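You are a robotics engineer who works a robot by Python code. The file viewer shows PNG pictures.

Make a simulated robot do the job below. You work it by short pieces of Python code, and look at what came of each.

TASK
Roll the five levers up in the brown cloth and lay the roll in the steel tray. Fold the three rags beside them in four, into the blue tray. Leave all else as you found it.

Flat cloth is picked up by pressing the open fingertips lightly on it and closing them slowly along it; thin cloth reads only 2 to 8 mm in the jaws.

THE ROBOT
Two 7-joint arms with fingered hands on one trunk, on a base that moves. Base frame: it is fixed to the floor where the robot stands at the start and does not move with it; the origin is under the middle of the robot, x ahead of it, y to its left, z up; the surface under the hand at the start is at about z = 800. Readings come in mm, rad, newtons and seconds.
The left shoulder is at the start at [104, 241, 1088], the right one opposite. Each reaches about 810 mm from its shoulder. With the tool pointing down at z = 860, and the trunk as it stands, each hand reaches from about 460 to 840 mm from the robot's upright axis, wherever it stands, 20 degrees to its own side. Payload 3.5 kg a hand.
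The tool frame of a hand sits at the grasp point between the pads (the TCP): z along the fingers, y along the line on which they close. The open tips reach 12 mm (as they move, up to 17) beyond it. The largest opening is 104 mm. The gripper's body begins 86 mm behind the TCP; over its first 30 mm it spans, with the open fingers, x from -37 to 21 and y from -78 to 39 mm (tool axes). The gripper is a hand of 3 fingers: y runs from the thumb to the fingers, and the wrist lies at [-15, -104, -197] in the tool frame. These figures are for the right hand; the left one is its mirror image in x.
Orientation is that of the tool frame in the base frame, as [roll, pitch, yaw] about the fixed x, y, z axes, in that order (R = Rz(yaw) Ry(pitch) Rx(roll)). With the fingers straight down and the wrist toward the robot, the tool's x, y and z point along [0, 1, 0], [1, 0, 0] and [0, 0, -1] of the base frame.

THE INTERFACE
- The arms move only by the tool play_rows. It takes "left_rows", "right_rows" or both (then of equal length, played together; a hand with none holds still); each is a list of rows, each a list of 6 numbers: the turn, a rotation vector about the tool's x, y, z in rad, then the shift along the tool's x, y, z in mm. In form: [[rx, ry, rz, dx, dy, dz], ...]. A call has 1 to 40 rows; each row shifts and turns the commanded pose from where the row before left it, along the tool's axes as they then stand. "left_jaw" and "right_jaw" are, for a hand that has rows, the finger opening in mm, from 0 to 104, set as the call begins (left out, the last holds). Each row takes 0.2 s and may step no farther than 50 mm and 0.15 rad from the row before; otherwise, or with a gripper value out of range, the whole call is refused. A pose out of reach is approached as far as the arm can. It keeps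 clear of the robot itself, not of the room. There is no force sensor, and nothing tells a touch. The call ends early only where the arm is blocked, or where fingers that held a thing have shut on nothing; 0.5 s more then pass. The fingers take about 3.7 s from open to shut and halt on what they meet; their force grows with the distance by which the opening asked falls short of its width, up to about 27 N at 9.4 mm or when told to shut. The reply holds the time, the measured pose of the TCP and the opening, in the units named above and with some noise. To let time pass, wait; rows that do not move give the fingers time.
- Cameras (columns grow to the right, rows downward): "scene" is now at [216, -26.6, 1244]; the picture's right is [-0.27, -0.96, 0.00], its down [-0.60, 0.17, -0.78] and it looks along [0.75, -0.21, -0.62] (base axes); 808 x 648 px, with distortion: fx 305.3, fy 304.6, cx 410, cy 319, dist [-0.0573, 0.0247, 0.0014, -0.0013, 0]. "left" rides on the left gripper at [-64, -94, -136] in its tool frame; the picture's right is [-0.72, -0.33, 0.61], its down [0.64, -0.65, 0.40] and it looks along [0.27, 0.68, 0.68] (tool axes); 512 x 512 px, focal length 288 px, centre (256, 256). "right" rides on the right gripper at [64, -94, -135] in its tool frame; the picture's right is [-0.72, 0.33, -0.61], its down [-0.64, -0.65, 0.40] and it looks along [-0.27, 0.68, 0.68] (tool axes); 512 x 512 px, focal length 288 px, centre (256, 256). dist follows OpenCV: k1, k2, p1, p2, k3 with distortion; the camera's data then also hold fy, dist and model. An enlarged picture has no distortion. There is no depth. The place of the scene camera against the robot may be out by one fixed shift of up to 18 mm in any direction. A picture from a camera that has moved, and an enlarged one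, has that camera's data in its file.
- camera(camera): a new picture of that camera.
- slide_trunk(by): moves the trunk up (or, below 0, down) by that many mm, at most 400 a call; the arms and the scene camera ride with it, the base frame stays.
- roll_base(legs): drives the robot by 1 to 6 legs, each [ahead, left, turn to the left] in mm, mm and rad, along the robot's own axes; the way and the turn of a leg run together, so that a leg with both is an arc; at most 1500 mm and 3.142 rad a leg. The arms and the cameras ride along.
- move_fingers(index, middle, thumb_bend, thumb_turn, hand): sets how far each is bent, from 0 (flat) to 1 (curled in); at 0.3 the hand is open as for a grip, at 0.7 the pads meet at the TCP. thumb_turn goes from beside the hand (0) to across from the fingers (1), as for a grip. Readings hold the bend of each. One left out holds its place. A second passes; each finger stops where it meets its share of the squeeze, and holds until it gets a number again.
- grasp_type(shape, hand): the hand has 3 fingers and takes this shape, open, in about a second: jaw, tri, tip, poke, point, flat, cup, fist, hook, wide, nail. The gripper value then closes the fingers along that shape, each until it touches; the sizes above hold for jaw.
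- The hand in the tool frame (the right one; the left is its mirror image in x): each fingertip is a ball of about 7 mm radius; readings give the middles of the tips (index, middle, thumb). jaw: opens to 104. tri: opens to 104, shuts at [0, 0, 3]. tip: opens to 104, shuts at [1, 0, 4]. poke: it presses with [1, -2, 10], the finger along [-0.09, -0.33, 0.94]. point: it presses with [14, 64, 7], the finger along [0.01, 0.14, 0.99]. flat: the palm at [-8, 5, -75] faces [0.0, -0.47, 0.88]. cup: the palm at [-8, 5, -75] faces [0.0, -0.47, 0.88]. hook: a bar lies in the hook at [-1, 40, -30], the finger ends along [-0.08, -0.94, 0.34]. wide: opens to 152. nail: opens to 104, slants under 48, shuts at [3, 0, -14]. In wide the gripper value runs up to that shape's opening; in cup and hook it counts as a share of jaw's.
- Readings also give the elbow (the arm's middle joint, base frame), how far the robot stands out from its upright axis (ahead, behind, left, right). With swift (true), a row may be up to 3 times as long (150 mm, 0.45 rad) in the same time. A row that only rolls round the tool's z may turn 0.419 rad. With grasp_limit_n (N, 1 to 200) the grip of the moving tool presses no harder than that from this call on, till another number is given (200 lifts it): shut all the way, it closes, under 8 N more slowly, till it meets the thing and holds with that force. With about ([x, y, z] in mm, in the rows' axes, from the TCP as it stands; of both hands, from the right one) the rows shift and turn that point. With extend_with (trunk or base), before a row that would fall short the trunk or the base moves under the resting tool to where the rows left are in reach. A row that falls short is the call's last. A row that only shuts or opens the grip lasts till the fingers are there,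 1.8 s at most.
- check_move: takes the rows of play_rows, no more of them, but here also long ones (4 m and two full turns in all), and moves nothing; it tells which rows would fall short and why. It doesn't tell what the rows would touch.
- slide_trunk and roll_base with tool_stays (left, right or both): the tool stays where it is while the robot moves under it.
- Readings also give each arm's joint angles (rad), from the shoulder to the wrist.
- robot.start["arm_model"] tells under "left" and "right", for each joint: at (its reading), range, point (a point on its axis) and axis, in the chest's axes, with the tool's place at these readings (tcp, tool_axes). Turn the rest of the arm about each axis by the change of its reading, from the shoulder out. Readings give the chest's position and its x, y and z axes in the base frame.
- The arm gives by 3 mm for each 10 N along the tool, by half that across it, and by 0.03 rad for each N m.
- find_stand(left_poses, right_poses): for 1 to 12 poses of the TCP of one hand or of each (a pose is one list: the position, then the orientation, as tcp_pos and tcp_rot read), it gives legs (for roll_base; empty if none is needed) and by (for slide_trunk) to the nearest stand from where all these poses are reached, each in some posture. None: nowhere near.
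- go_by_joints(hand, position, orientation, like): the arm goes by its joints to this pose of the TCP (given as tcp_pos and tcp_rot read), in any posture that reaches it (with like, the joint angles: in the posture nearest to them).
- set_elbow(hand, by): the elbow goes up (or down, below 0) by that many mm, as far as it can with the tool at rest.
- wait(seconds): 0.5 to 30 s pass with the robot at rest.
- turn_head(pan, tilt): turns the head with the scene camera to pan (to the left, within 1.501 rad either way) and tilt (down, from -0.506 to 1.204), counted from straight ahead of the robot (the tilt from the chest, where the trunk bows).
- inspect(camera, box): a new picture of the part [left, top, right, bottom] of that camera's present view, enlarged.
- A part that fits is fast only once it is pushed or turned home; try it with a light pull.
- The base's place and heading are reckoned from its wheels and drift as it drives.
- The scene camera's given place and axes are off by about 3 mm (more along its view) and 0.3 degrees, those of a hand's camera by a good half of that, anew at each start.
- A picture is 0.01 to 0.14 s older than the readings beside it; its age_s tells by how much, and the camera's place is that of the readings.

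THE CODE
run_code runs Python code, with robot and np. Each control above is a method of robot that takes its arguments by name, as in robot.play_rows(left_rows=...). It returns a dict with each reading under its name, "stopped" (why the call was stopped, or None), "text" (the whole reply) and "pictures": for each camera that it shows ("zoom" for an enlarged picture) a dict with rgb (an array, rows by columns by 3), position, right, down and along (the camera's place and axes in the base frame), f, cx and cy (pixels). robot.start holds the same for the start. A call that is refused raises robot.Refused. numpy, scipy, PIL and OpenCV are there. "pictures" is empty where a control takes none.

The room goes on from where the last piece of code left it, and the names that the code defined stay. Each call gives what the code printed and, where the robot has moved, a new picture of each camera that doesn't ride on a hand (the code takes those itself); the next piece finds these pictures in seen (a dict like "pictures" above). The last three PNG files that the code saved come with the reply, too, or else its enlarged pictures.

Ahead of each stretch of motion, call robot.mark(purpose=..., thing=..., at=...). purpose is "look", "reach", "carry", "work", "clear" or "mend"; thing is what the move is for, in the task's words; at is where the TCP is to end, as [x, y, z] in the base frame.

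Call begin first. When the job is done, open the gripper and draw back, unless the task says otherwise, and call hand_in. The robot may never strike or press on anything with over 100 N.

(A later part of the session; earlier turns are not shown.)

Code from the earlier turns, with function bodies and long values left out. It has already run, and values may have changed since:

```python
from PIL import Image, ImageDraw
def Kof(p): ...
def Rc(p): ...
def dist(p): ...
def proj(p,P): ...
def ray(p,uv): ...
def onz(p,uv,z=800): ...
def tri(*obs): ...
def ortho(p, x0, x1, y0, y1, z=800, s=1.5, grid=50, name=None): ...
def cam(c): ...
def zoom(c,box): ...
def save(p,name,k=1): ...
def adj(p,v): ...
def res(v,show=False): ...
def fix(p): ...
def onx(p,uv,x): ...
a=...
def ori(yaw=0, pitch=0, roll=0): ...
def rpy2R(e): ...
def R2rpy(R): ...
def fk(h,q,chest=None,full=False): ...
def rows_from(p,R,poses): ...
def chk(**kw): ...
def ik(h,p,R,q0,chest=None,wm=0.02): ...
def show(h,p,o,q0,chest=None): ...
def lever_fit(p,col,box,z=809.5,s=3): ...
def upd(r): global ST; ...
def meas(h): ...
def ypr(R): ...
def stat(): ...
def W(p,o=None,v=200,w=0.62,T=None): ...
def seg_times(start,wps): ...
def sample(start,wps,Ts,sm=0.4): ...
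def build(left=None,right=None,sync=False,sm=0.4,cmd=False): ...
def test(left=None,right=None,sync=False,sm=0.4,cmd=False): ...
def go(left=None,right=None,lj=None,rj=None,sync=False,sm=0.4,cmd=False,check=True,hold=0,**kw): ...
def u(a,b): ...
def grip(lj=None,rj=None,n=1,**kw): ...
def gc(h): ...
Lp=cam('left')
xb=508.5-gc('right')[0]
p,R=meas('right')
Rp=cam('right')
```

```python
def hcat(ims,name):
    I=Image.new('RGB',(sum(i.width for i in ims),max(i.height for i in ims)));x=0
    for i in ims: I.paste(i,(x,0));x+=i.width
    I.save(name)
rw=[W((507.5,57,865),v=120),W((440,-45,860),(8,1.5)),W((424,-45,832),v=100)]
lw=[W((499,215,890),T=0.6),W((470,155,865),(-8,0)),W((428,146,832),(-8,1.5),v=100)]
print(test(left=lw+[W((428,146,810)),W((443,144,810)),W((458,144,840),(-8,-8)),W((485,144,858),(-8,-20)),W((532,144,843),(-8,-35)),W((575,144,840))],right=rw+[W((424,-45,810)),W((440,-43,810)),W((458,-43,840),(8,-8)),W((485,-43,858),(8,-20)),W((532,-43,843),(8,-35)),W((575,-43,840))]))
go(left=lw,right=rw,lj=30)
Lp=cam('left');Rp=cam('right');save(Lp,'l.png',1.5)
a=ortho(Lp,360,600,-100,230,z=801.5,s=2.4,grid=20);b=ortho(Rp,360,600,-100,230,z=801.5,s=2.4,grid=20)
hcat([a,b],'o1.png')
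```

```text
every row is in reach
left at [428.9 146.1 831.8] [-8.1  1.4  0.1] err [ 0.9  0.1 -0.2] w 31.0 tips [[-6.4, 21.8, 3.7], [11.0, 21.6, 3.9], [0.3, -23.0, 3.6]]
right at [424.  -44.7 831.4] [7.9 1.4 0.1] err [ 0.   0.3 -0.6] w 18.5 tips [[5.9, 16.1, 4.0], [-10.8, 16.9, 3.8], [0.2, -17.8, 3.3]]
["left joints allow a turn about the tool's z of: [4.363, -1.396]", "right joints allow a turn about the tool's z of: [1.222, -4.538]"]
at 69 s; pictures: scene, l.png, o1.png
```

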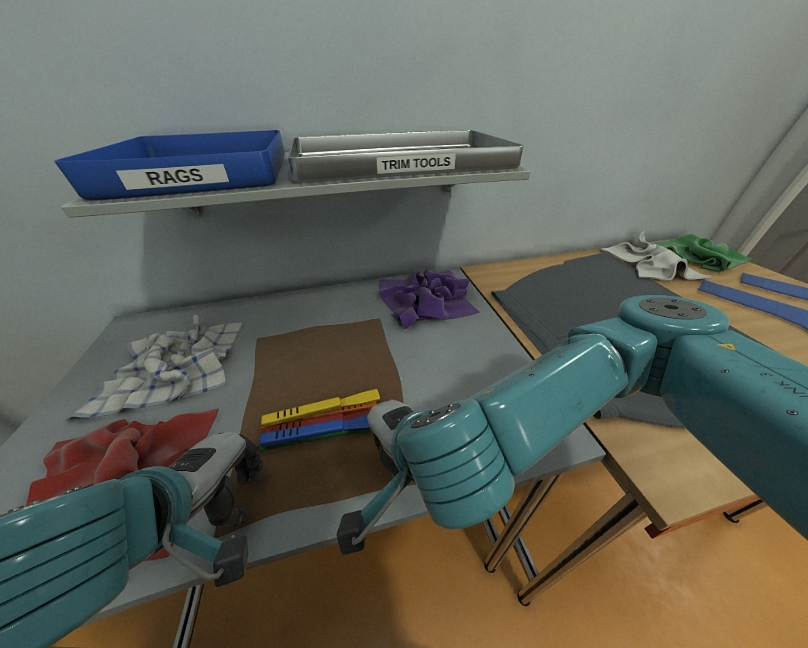

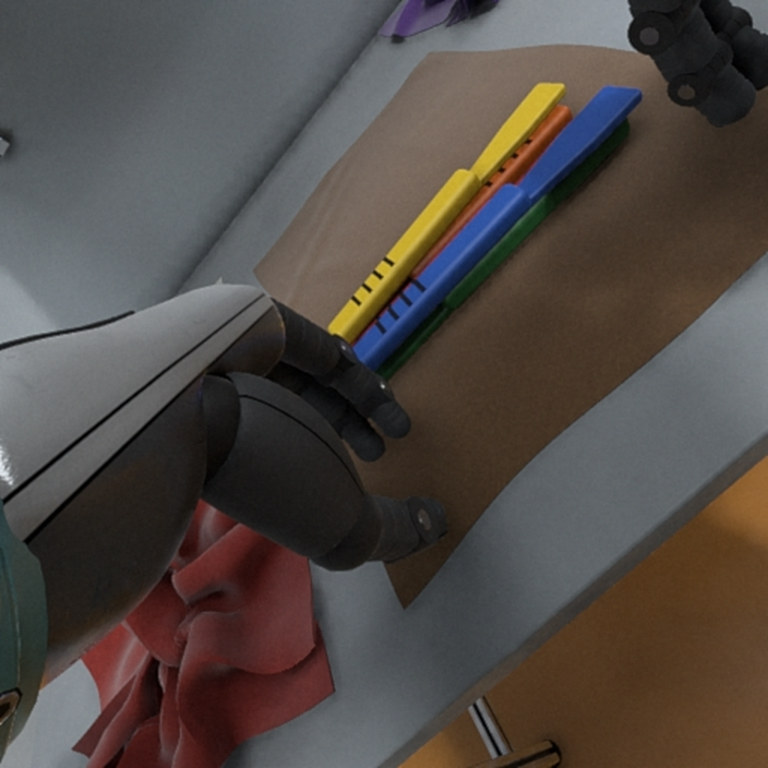

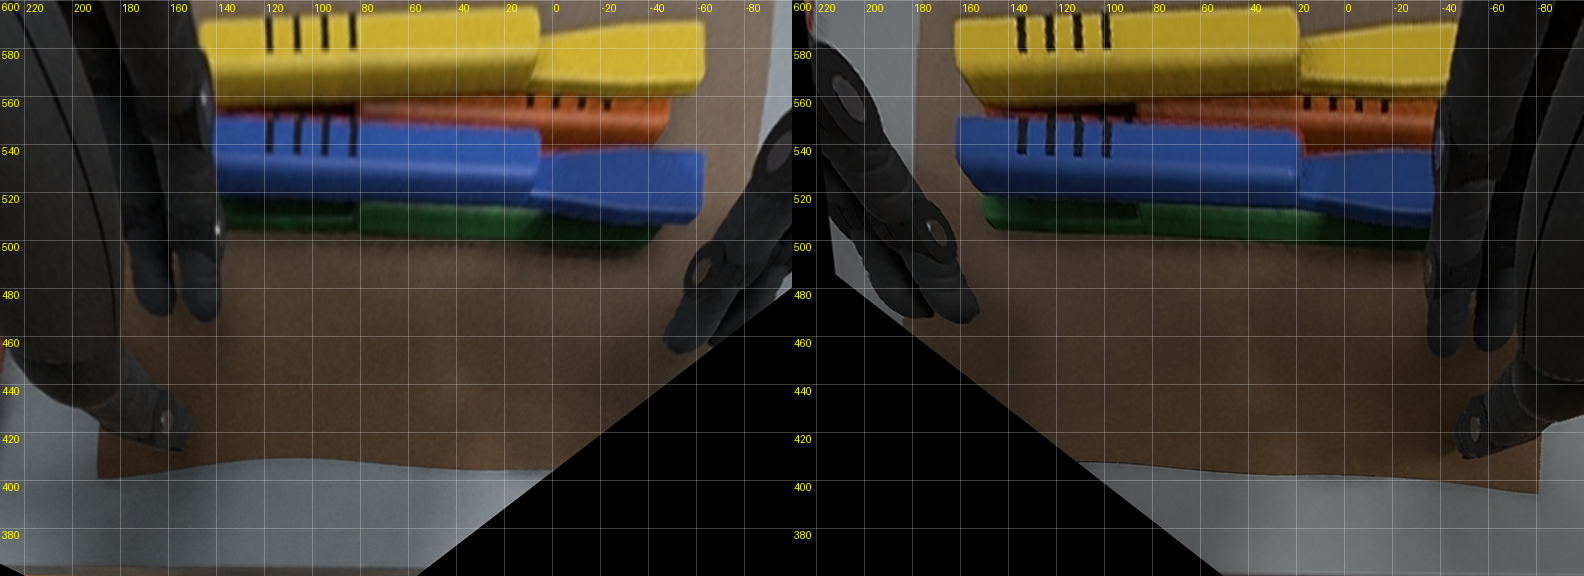

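```python
go(left=[W((431.5,146,810.5),(-8,1.5),v=35)],right=[W((426.5,-45,810.5),(8,1.5),v=35)],rj=30,sync=True)
robot.mark(purpose='work',thing='near edge of the brown cloth',at=[440,-43,810.5])
go(left=[W((444.5,144.2,810.5),T=1.0)],right=[W((439.5,-43.2,810.5),T=1.0)],lj=0,rj=0,cmd=True,sm=0.2,hold=2,grasp_limit_n=15)
Lp=cam('left');Rp=cam('right')
def both(name='b.png',box=None,k=1.5):
    ims=[]
    for c in('left','right'):
        if box is None: p=cam(c)
        else:
            b=box if c=='right' else (512-box[2],box[1],512-box[0],box[3]);p=zoom(c,b)
        ims.append(Image.fromarray(p['rgb']).resize((int(512*k),int(512*k)),Image.LANCZOS))
    hcat(ims,name)
both('b.png');both('bz.png',(150,220,350,420))
```

```text
left at [430.1 146.  812.6] [-8.2  1.3  0.1] err [-1.4  0.   2.1] w 31.5 tips [[-6.4, 21.8, 3.7], [11.0, 21.6, 3.9], [0.3, -23.0, 3.6]]
right at [425.8 -44.7 812.8] [7.9 1.3 0.2] err [-0.7  0.3  2.3] w 30.8 tips [[6.1, 22.0, 3.7], [-10.9, 22.3, 3.9], [0.0, -21.8, 2.5]]
["left joints allow a turn about the tool's z of: [4.363, -1.396]", "right joints allow a turn about the tool's z of: [1.222, -4.538]"]
left at [442.9 143.8 813.7] [-8.2  1.4  0. ] err [-1.6 -0.4  3.2] w 0.0 tips [[-5.9, 3.1, 4.2], [11.1, 1.2, 5.7], [-0.4, -8.1, 5.3]]
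right at [439.3 -42.4 813.2] [8.  1.5 0.2] err [-0.2  0.8  2.7] w 0.0 tips [[3.5, 3.1, 4.0], [-11.1, 0.7, 3.3], [-1.6, -8.7, 2.7]]
["left joints allow a turn about the tool's z of: [4.363, -1.396]", "right joints allow a turn about the tool's z of: [1.396, -4.363]"]
at 73 s; pictures: scene, b.png, bz.png
```

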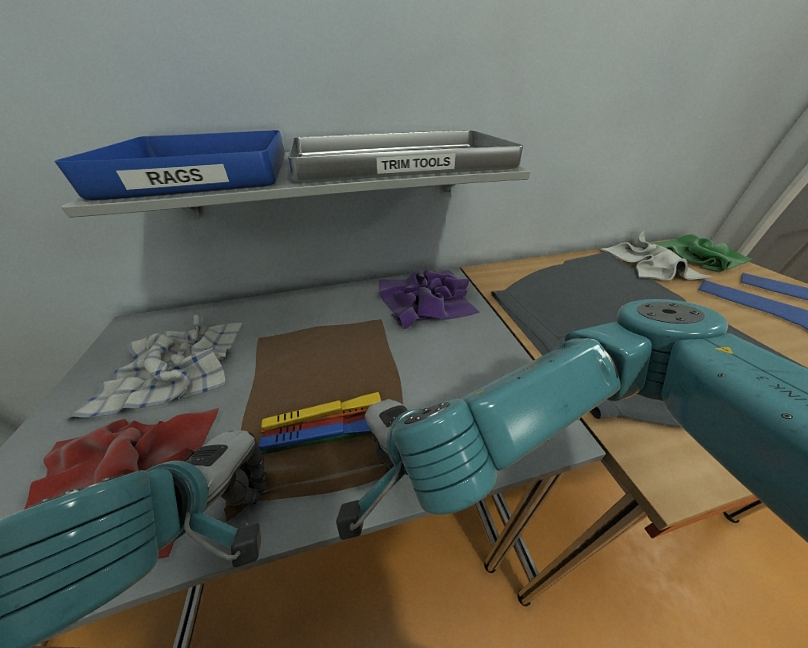

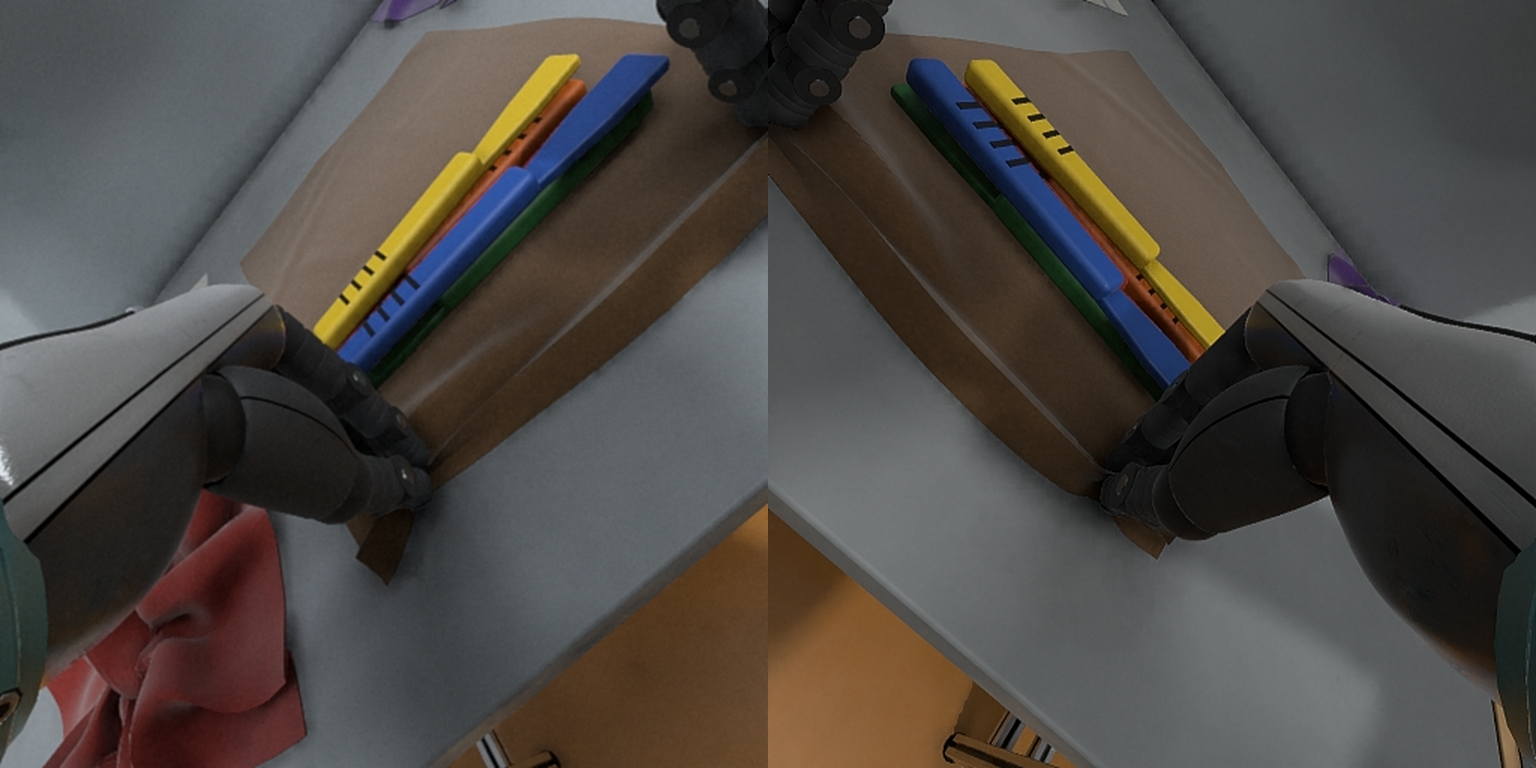

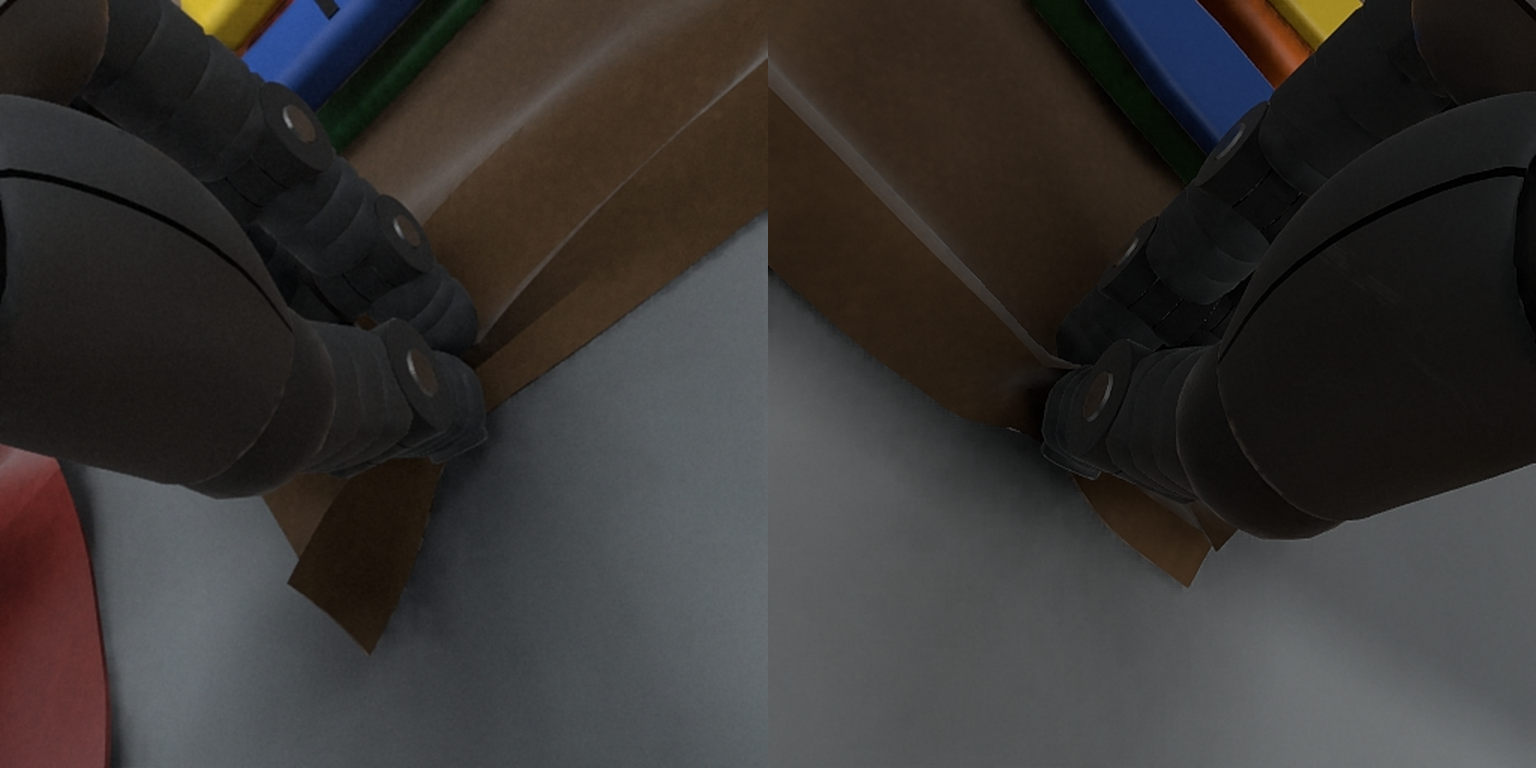

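```python
robot.mark(purpose='work',thing='brown cloth, first turn over the levers',at=[528,-43,845])
arc=[(452,838,-6),(480,857,-18),(508,856,-28),(528,846,-35)]
go(left=[W((x+4,144,z),(-8,pt),v=80,w=0.45) for x,z,pt in arc],right=[W((x-3,-43.5,z),(8,pt),v=80,w=0.45) for x,z,pt in arc],cmd=True,sync=True)
both('b.png')
save(fix(zoom('scene',[170,320,450,540])),'z.png')
```

```text
left at [530.4 143.9 845.8] [ -8.  -35.1   0.2] err [-1.6 -0.1 -0.2] w 0.0 tips [[-4.6, 4.4, 4.0], [12.5, 1.0, 4.8], [1.3, -5.6, 4.1]]
right at [524.4 -43.6 846.5] [  8.  -34.9   0. ] err [-0.6 -0.1  0.5] w 0.0 tips [[4.2, 1.9, 4.4], [-11.1, 0.7, 3.3], [-1.4, -7.6, 3.1]]
["left joints allow a turn about the tool's z of: [1.571, -1.571]", "right joints allow a turn about the tool's z of: [1.222, -1.571]"]
at 77 s; pictures: scene, b.png, z.png
```

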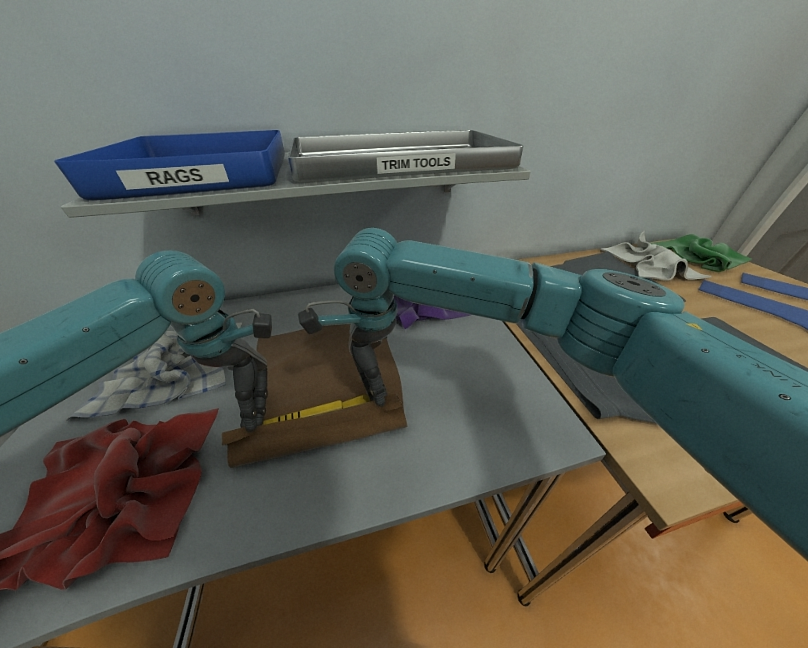

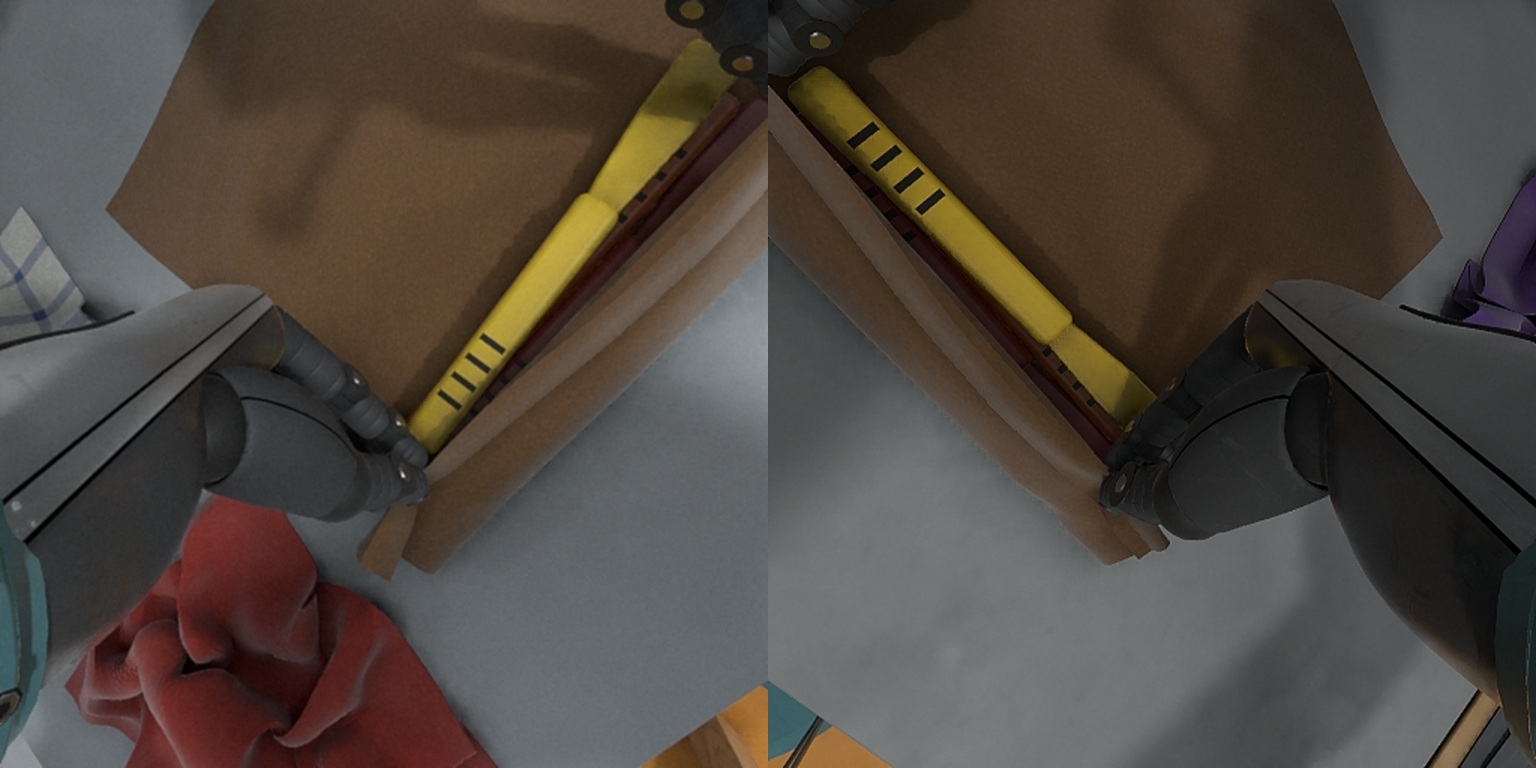

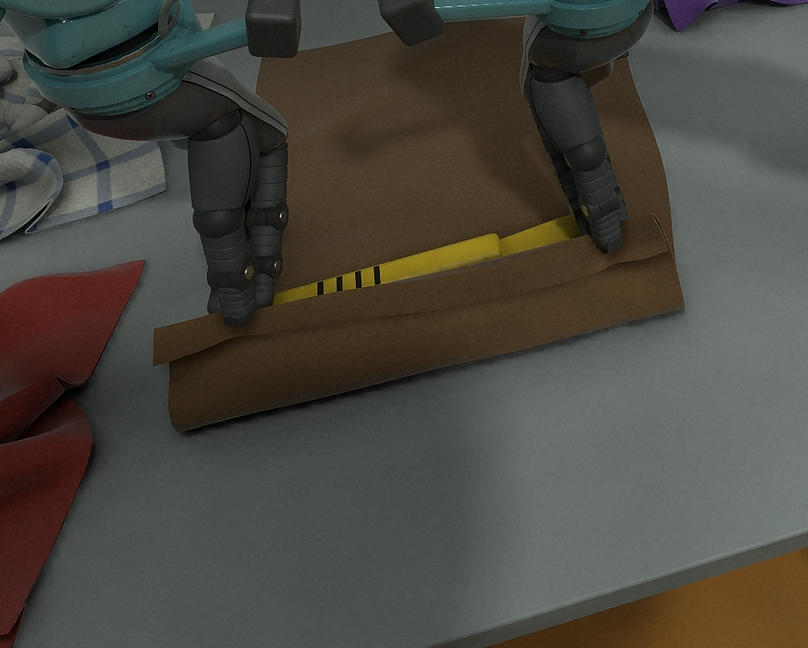

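```python
go(left=[W((546,144,845),v=40)],right=[W((539,-43.5,845),v=40)],cmd=True,sync=True)
save(fix(zoom('scene',[170,320,450,540])),'z0.png')
go(left=[W((552,144,853),T=0.8)],right=[W((545,-43.5,853),T=0.8)],lj=26,rj=26,cmd=True,sync=True,sm=0.2,hold=1)
both('b.png')
save(fix(zoom('scene',[170,320,450,540])),'z.png')
```

```text
left at [544.8 144.  844.7] [ -8.  -35.    0.2] err [-1.2  0.  -0.3] w 0.0 tips [[-4.6, 4.4, 4.0], [12.5, 1.0, 4.8], [1.3, -5.6, 4.1]]
right at [538.7 -43.6 845.1] [  8.  -34.8  -0. ] err [-0.3 -0.1  0.1] w 0.0 tips [[4.2, 1.9, 4.4], [-11.1, 0.7, 3.3], [-1.4, -7.6, 3.1]]
["left joints allow a turn about the tool's z of: [1.396, -1.571]", "right joints allow a turn about the tool's z of: [1.222, -1.396]"]
left at [551.2 143.6 852.4] [ -8.  -35.    0.2] err [-0.8 -0.4 -0.6] w 27.5 tips [[-6.5, 19.7, 4.0], [11.3, 20.3, 3.8], [-0.2, -20.8, 2.7]]
right at [544.5 -42.8 853.5] [  8.  -34.8  -0. ] err [-0.5  0.7  0.5] w 26.8 tips [[6.0, 20.5, 4.2], [-10.9, 19.2, 3.9], [-0.2, -20.5, 2.7]]
["left joints allow a turn about the tool's z of: [1.396, -1.396]", "right joints allow a turn about the tool's z of: [1.222, -1.396]"]
at 84 s; pictures: scene, z0.png, b.png, z.png
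```

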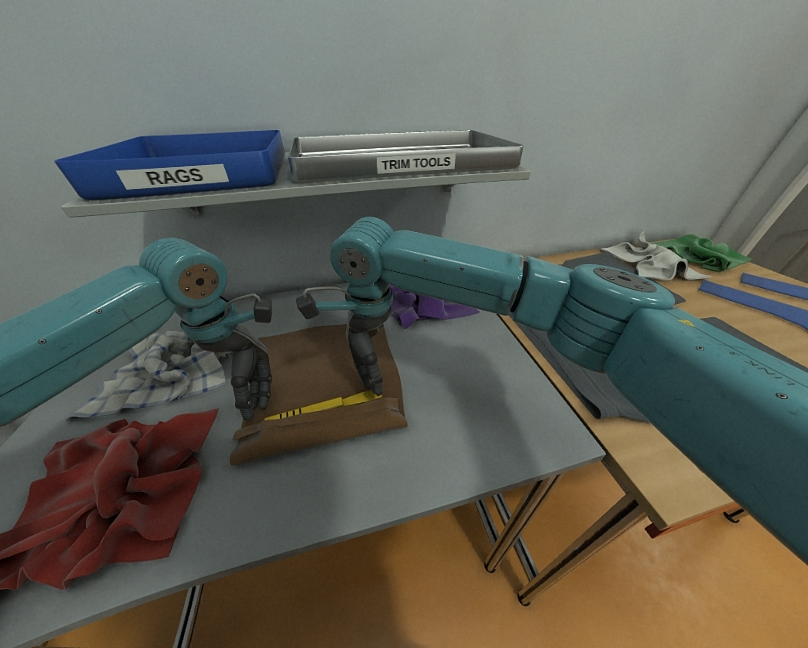

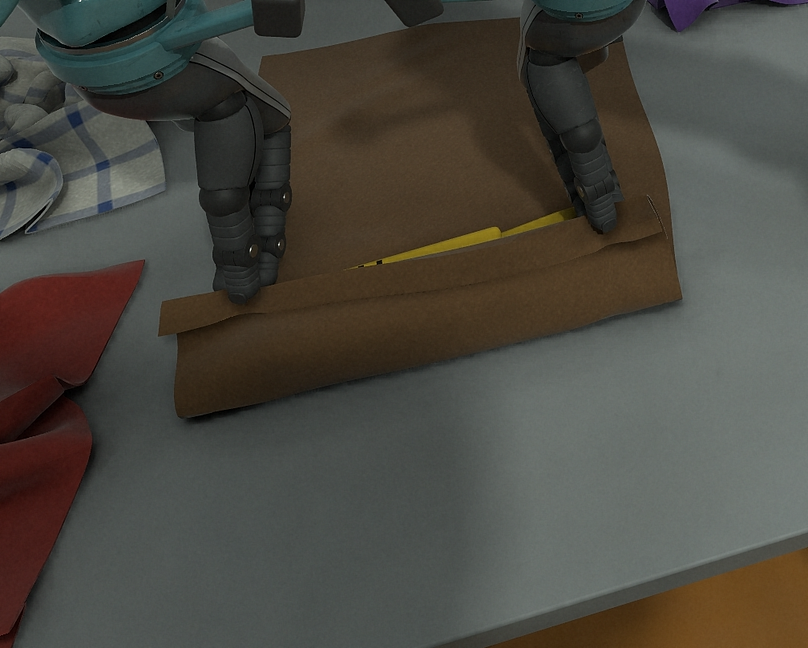

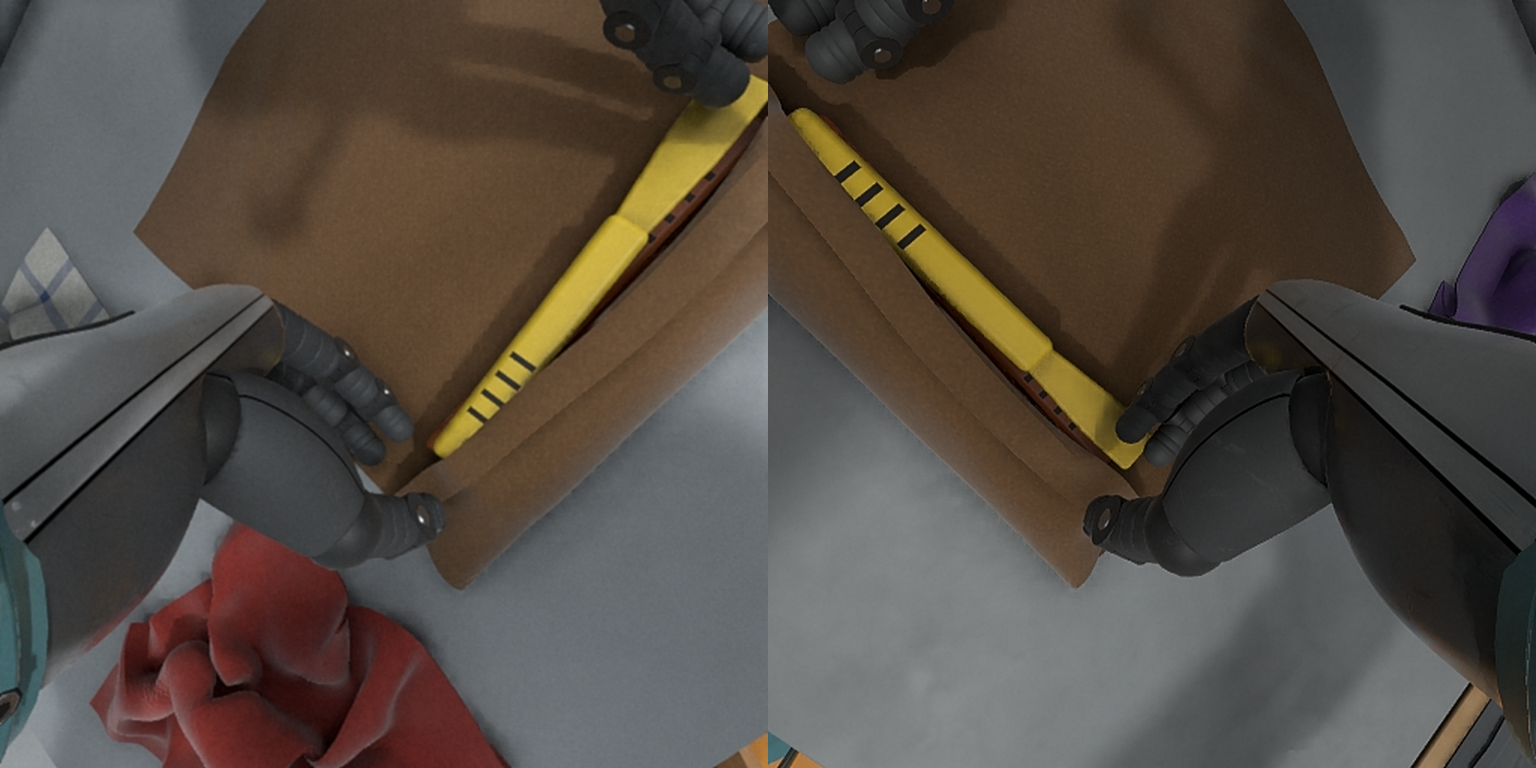

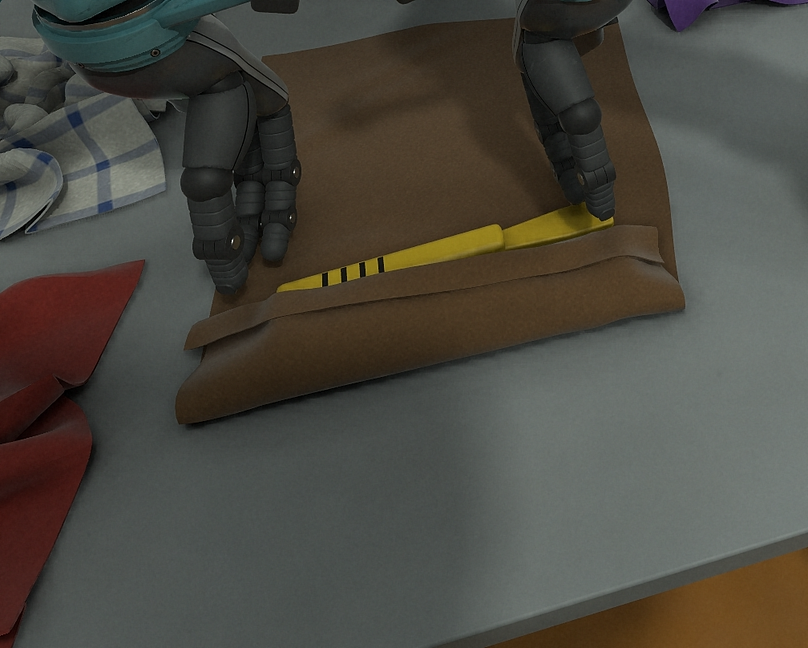

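```python
Lp=cam('left');Rp=cam('right');Zs=fix(zoom('scene',[170,300,450,520]))
hcat([ortho(p,460,620,-110,210,z=829,s=2.4,grid=20) for p in(Lp,Rp)],'o1.png')
hcat([ortho(p,460,820,-130,220,z=801.5,s=1.5,grid=50) for p in(Lp,Rp,Zs)],'o2.png')
for yl,yr in((140,-50),(130,-60)):
  for yaw in (8,20,35):
    print(yl,yr,yaw,test(right=[W((560,-43,880)),W((755,yr,850),(yaw,0)),W((755,yr,811))],left=[W((560,144,880)),W((755,yl,850),(-8,0)),W((755,yl,811))]))
```

```text
140 -50 8 every row is in reach
140 -50 20 every row is in reach
140 -50 35 right hand would fall short: row 9 (row 9: the arm is stretched; short by 21.0 mm and 0.035 rad; the last pose is in reach with the trunk moved by -150.0 mm; with extend_with the robot looks for a place from which the rows are in reach)
130 -60 8 every row is in reach
130 -60 20 every row is in reach
130 -60 35 right hand would fall short: row 9 (row 9: the arm is stretched; short by 17.0 mm and 0.035 rad; the last pose is in reach with the trunk moved by -150.0 mm; with extend_with the robot looks for a place from which the rows are in reach)
at 84 s; pictures: scene, o1.png, o2.png
```

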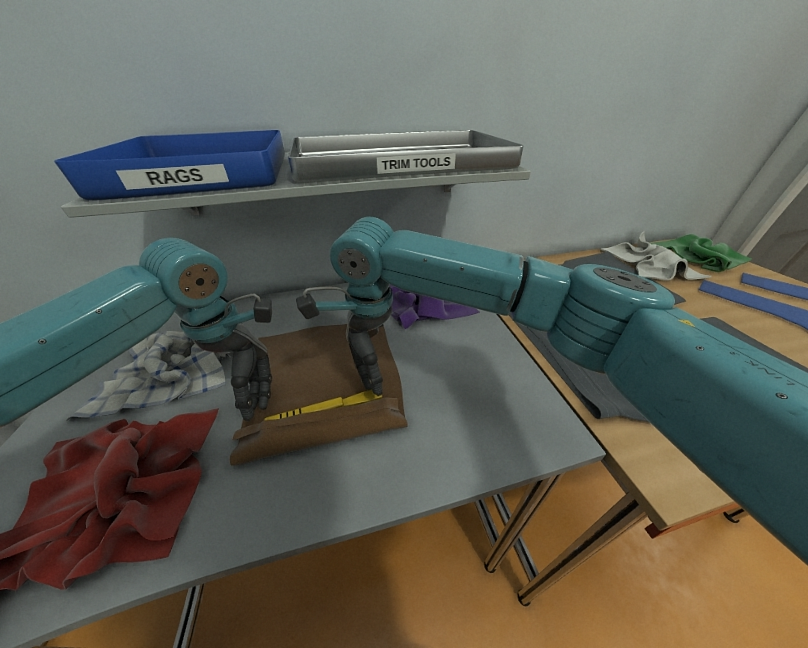

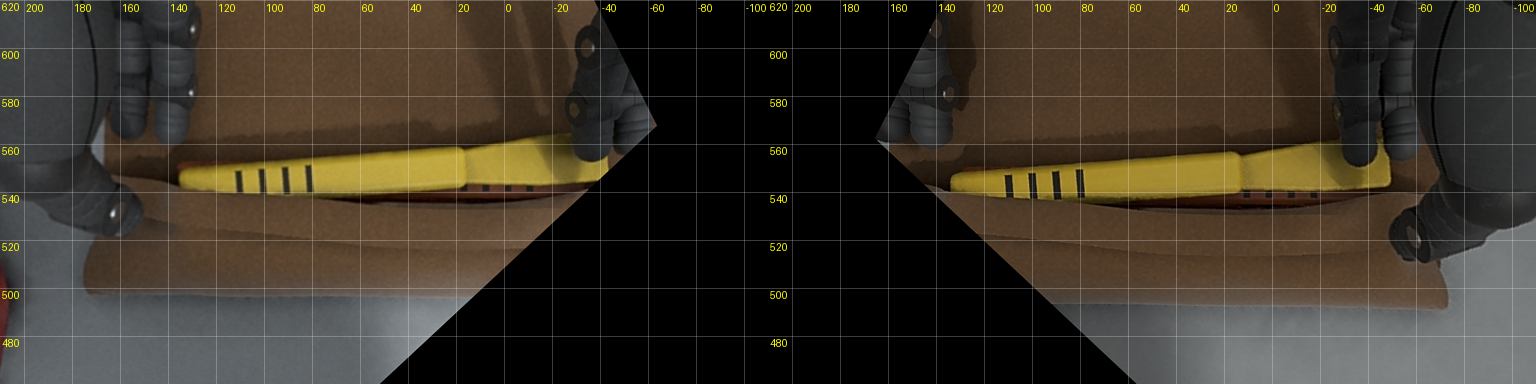

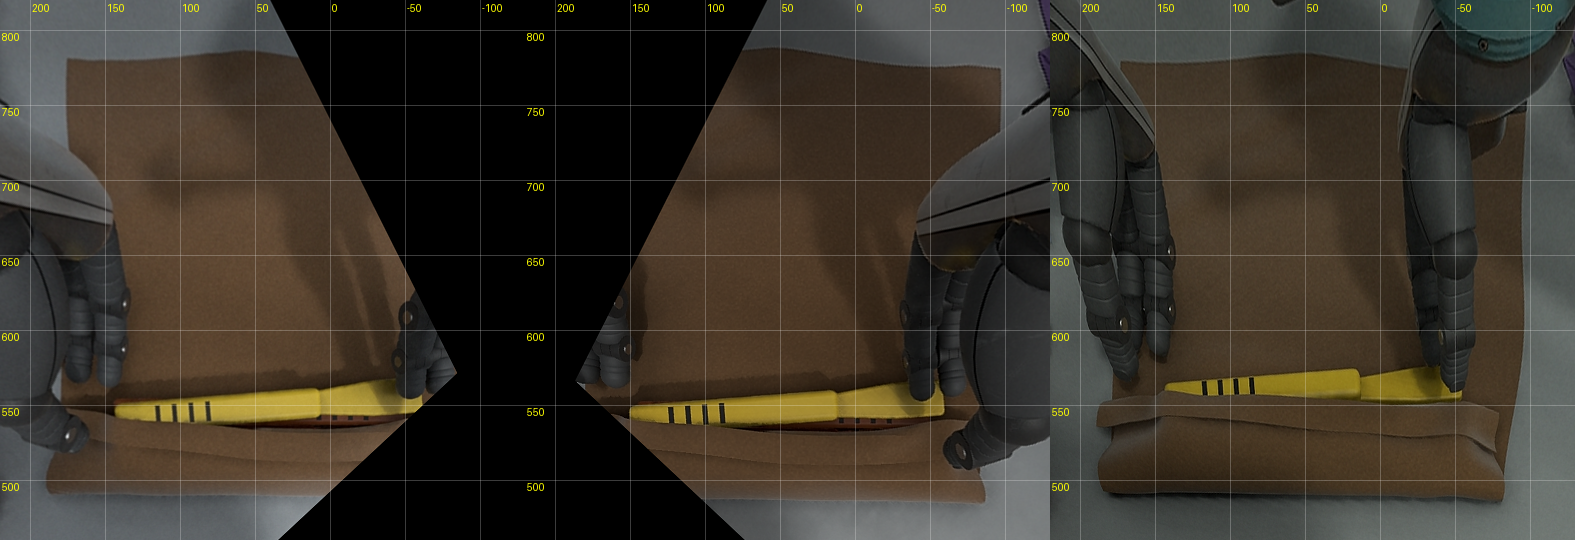

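```python
robot.mark(purpose='reach',thing='far edge of the brown cloth',at=[750,-55,811])
go(left=[W((575,143,880),(-8,-30),v=120),W((754,135,850),(-8,1.5)),W((754,135,830),v=80)],right=[W((570,-44,880),(8,-30),v=120),W((750,-55,850),(8,1.5)),W((750,-55,830),v=80)],lj=30,rj=30,sync=True)
Lp=cam('left');Rp=cam('right')
hcat([ortho(p,680,820,-120,210,z=801.5,s=2.4,grid=20) for p in(Lp,Rp)],'o1.png');both()
```

```text
left at [753.8 136.  830.2] [-8.   1.2  0. ] err [-0.2  1.   0.2] w 31.0 tips [[-5.9, 21.5, 3.5], [10.6, 22.0, 4.0], [-0.3, -22.6, 3.0]]
right at [750.5 -55.  829.5] [ 8.   1.2 -0.4] err [ 0.5  0.  -0.5] w 30.4 tips [[6.1, 22.1, 4.0], [-10.4, 22.0, 4.0], [-0.5, -23.3, 3.2]]
["left joints allow a turn about the tool's z of: [0.524, -0.698]", "right joints allow a turn about the tool's z of: [0.524, -0.349]"]
at 86 s; pictures: scene, o1.png, b.png
```

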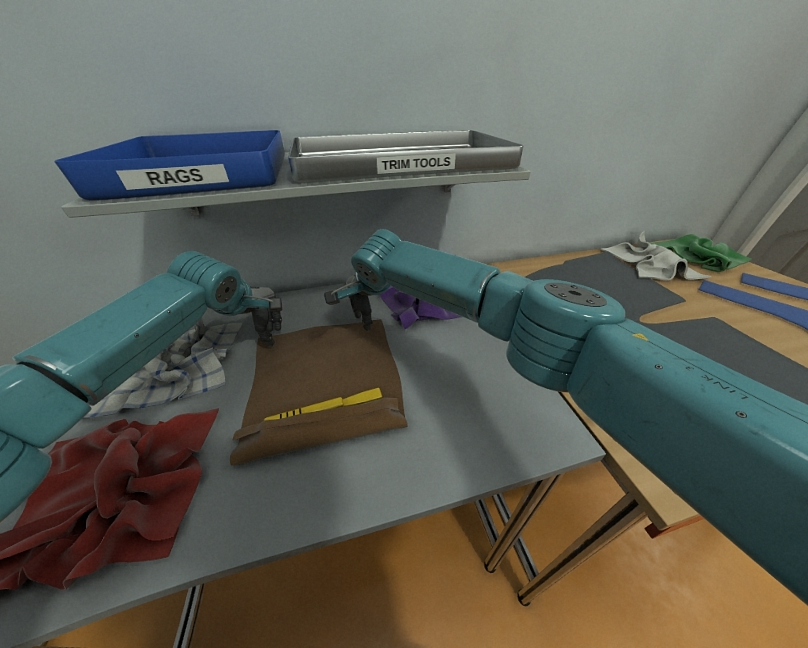

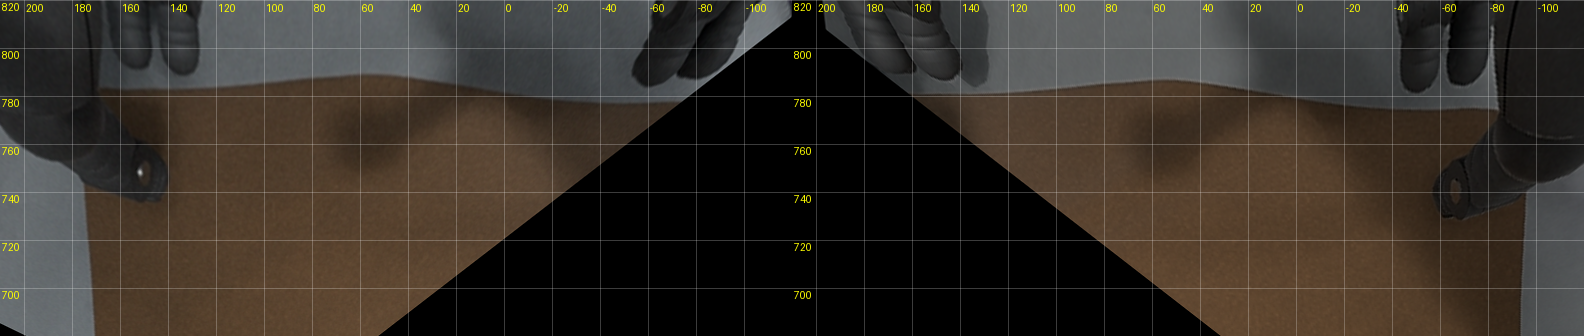

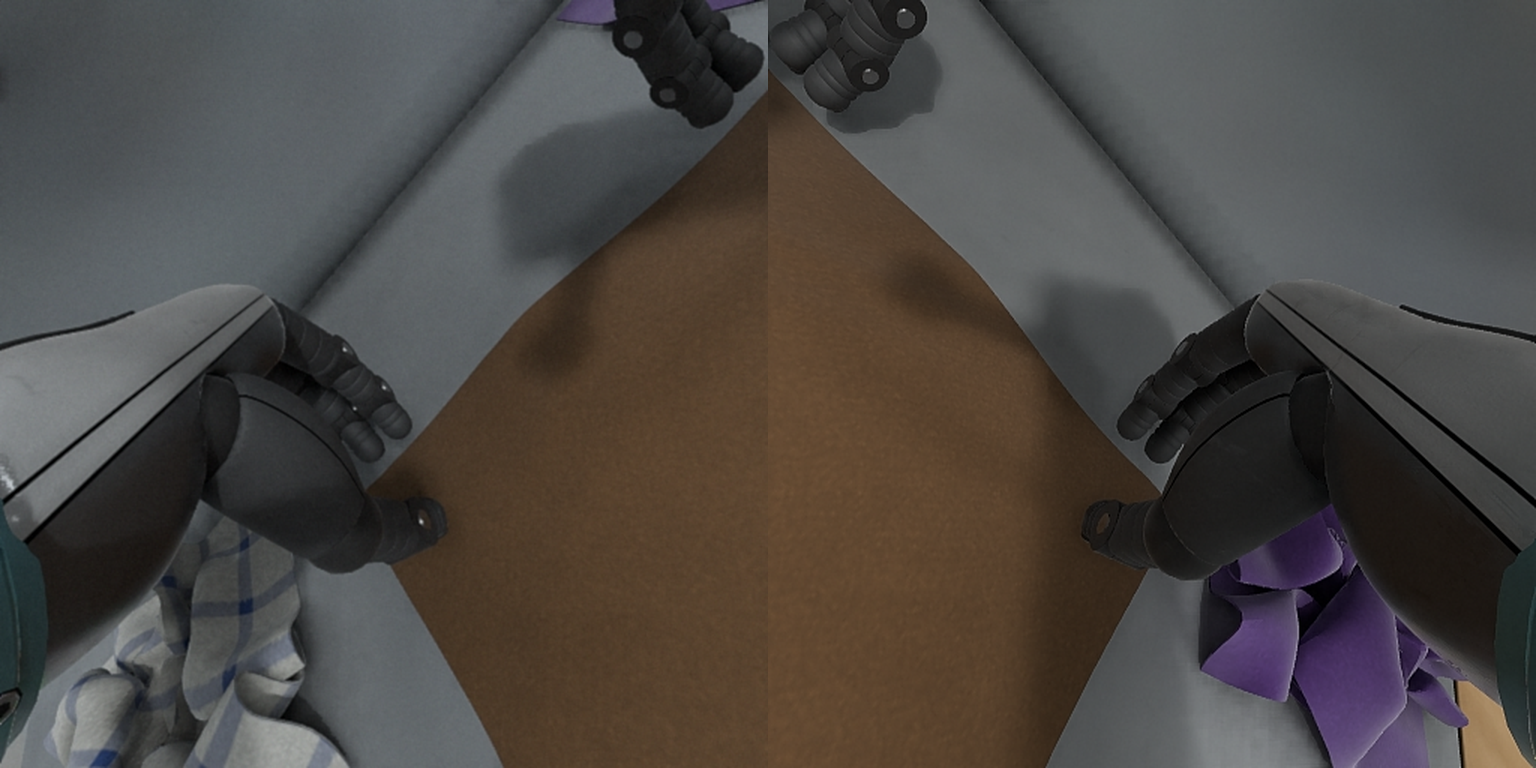

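```python
go(left=[W((757,135,810.5),(-8,1.5),v=40)],right=[W((751,-55,810.5),(8,1.5),v=40)],sync=True)
robot.mark(purpose='work',thing='far edge of the brown cloth',at=[736,-57,810.5])
go(left=[W((742,137,810.5),T=1.0)],right=[W((736,-57,810.5),T=1.0)],lj=0,rj=0,cmd=True,sm=0.2,hold=2,grasp_limit_n=15)
both('b.png');both('bz.png',(150,220,350,420))
def arcpts(L0=187):
    out=[]
    for th,pt in((20,0),(45,0),(70,0)):
        r=L0-8;out.append((555+r*np.cos(np.radians(th)),806+r*np.sin(np.radians(th)),pt))
    for th,pt in((95,0),(120,-8),(145,-18)):
        r=L0-28-3;out.append((555+r*np.cos(np.radians(th)),834+r*np.sin(np.radians(th)),pt))
    return out
A=arcpts();print(np.array(A))
lw=[W((x+3,137+10*i/5,z),(-8,pt),v=130) for i,(x,z,pt) in enumerate(A)];rw=[W((x-3,-57+10*i/5,z),(8,pt),v=130) for i,(x,z,pt) in enumerate(A)]
print(test(left=lw+[W((410,147,850),(-8,-25)),W((410,147,818))],right=rw+[W((404,-47,850),(8,-25)),W((404,-47,818))],sync=True,cmd=True))
```

```text
left at [757.  134.7 812.7] [-8.   1.7 -0.1] err [ 0.  -0.3  2.2] w 31.5 tips [[-5.9, 21.5, 3.5], [10.6, 22.0, 4.0], [-0.3, -22.6, 3.0]]
right at [750.  -55.6 812.9] [8.  1.4 0.1] err [-1.  -0.6  2.4] w 30.6 tips [[6.1, 22.1, 4.0], [-10.4, 22.0, 4.0], [-0.5, -23.3, 3.2]]
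["left joints allow a turn about the tool's z of: [0.349, -0.698]", "right joints allow a turn about the tool's z of: [0.524, -0.349]"]
left at [742.  136.5 813.4] [-8.1  1.8 -0.2] err [ 0.  -0.5  2.9] w 0.0 tips [[-8.1, 3.1, 4.6], [10.6, -0.4, 3.6], [0.1, -5.6, 4.3]]
right at [735.4 -56.2 813. ] [8.  1.6 0.3] err [-0.6  0.8  2.5] w 0.0 tips [[1.0, 3.8, 4.3], [-10.7, -1.6, 4.0], [-0.5, -4.4, 2.7]]
["left joints allow a turn about the tool's z of: [0.698, -0.873]", "right joints allow a turn about the tool's z of: [0.698, -0.524]"]
[[723.2 867.2   0. ]
 [681.6 932.6   0. ]
 [616.2 974.2   0. ]
 [541.4 989.4   0. ]
 [477.  969.1  -8. ]
 [427.2 923.5 -18. ]]
every row is in reach
at 90 s; pictures: scene, b.png, bz.png
```

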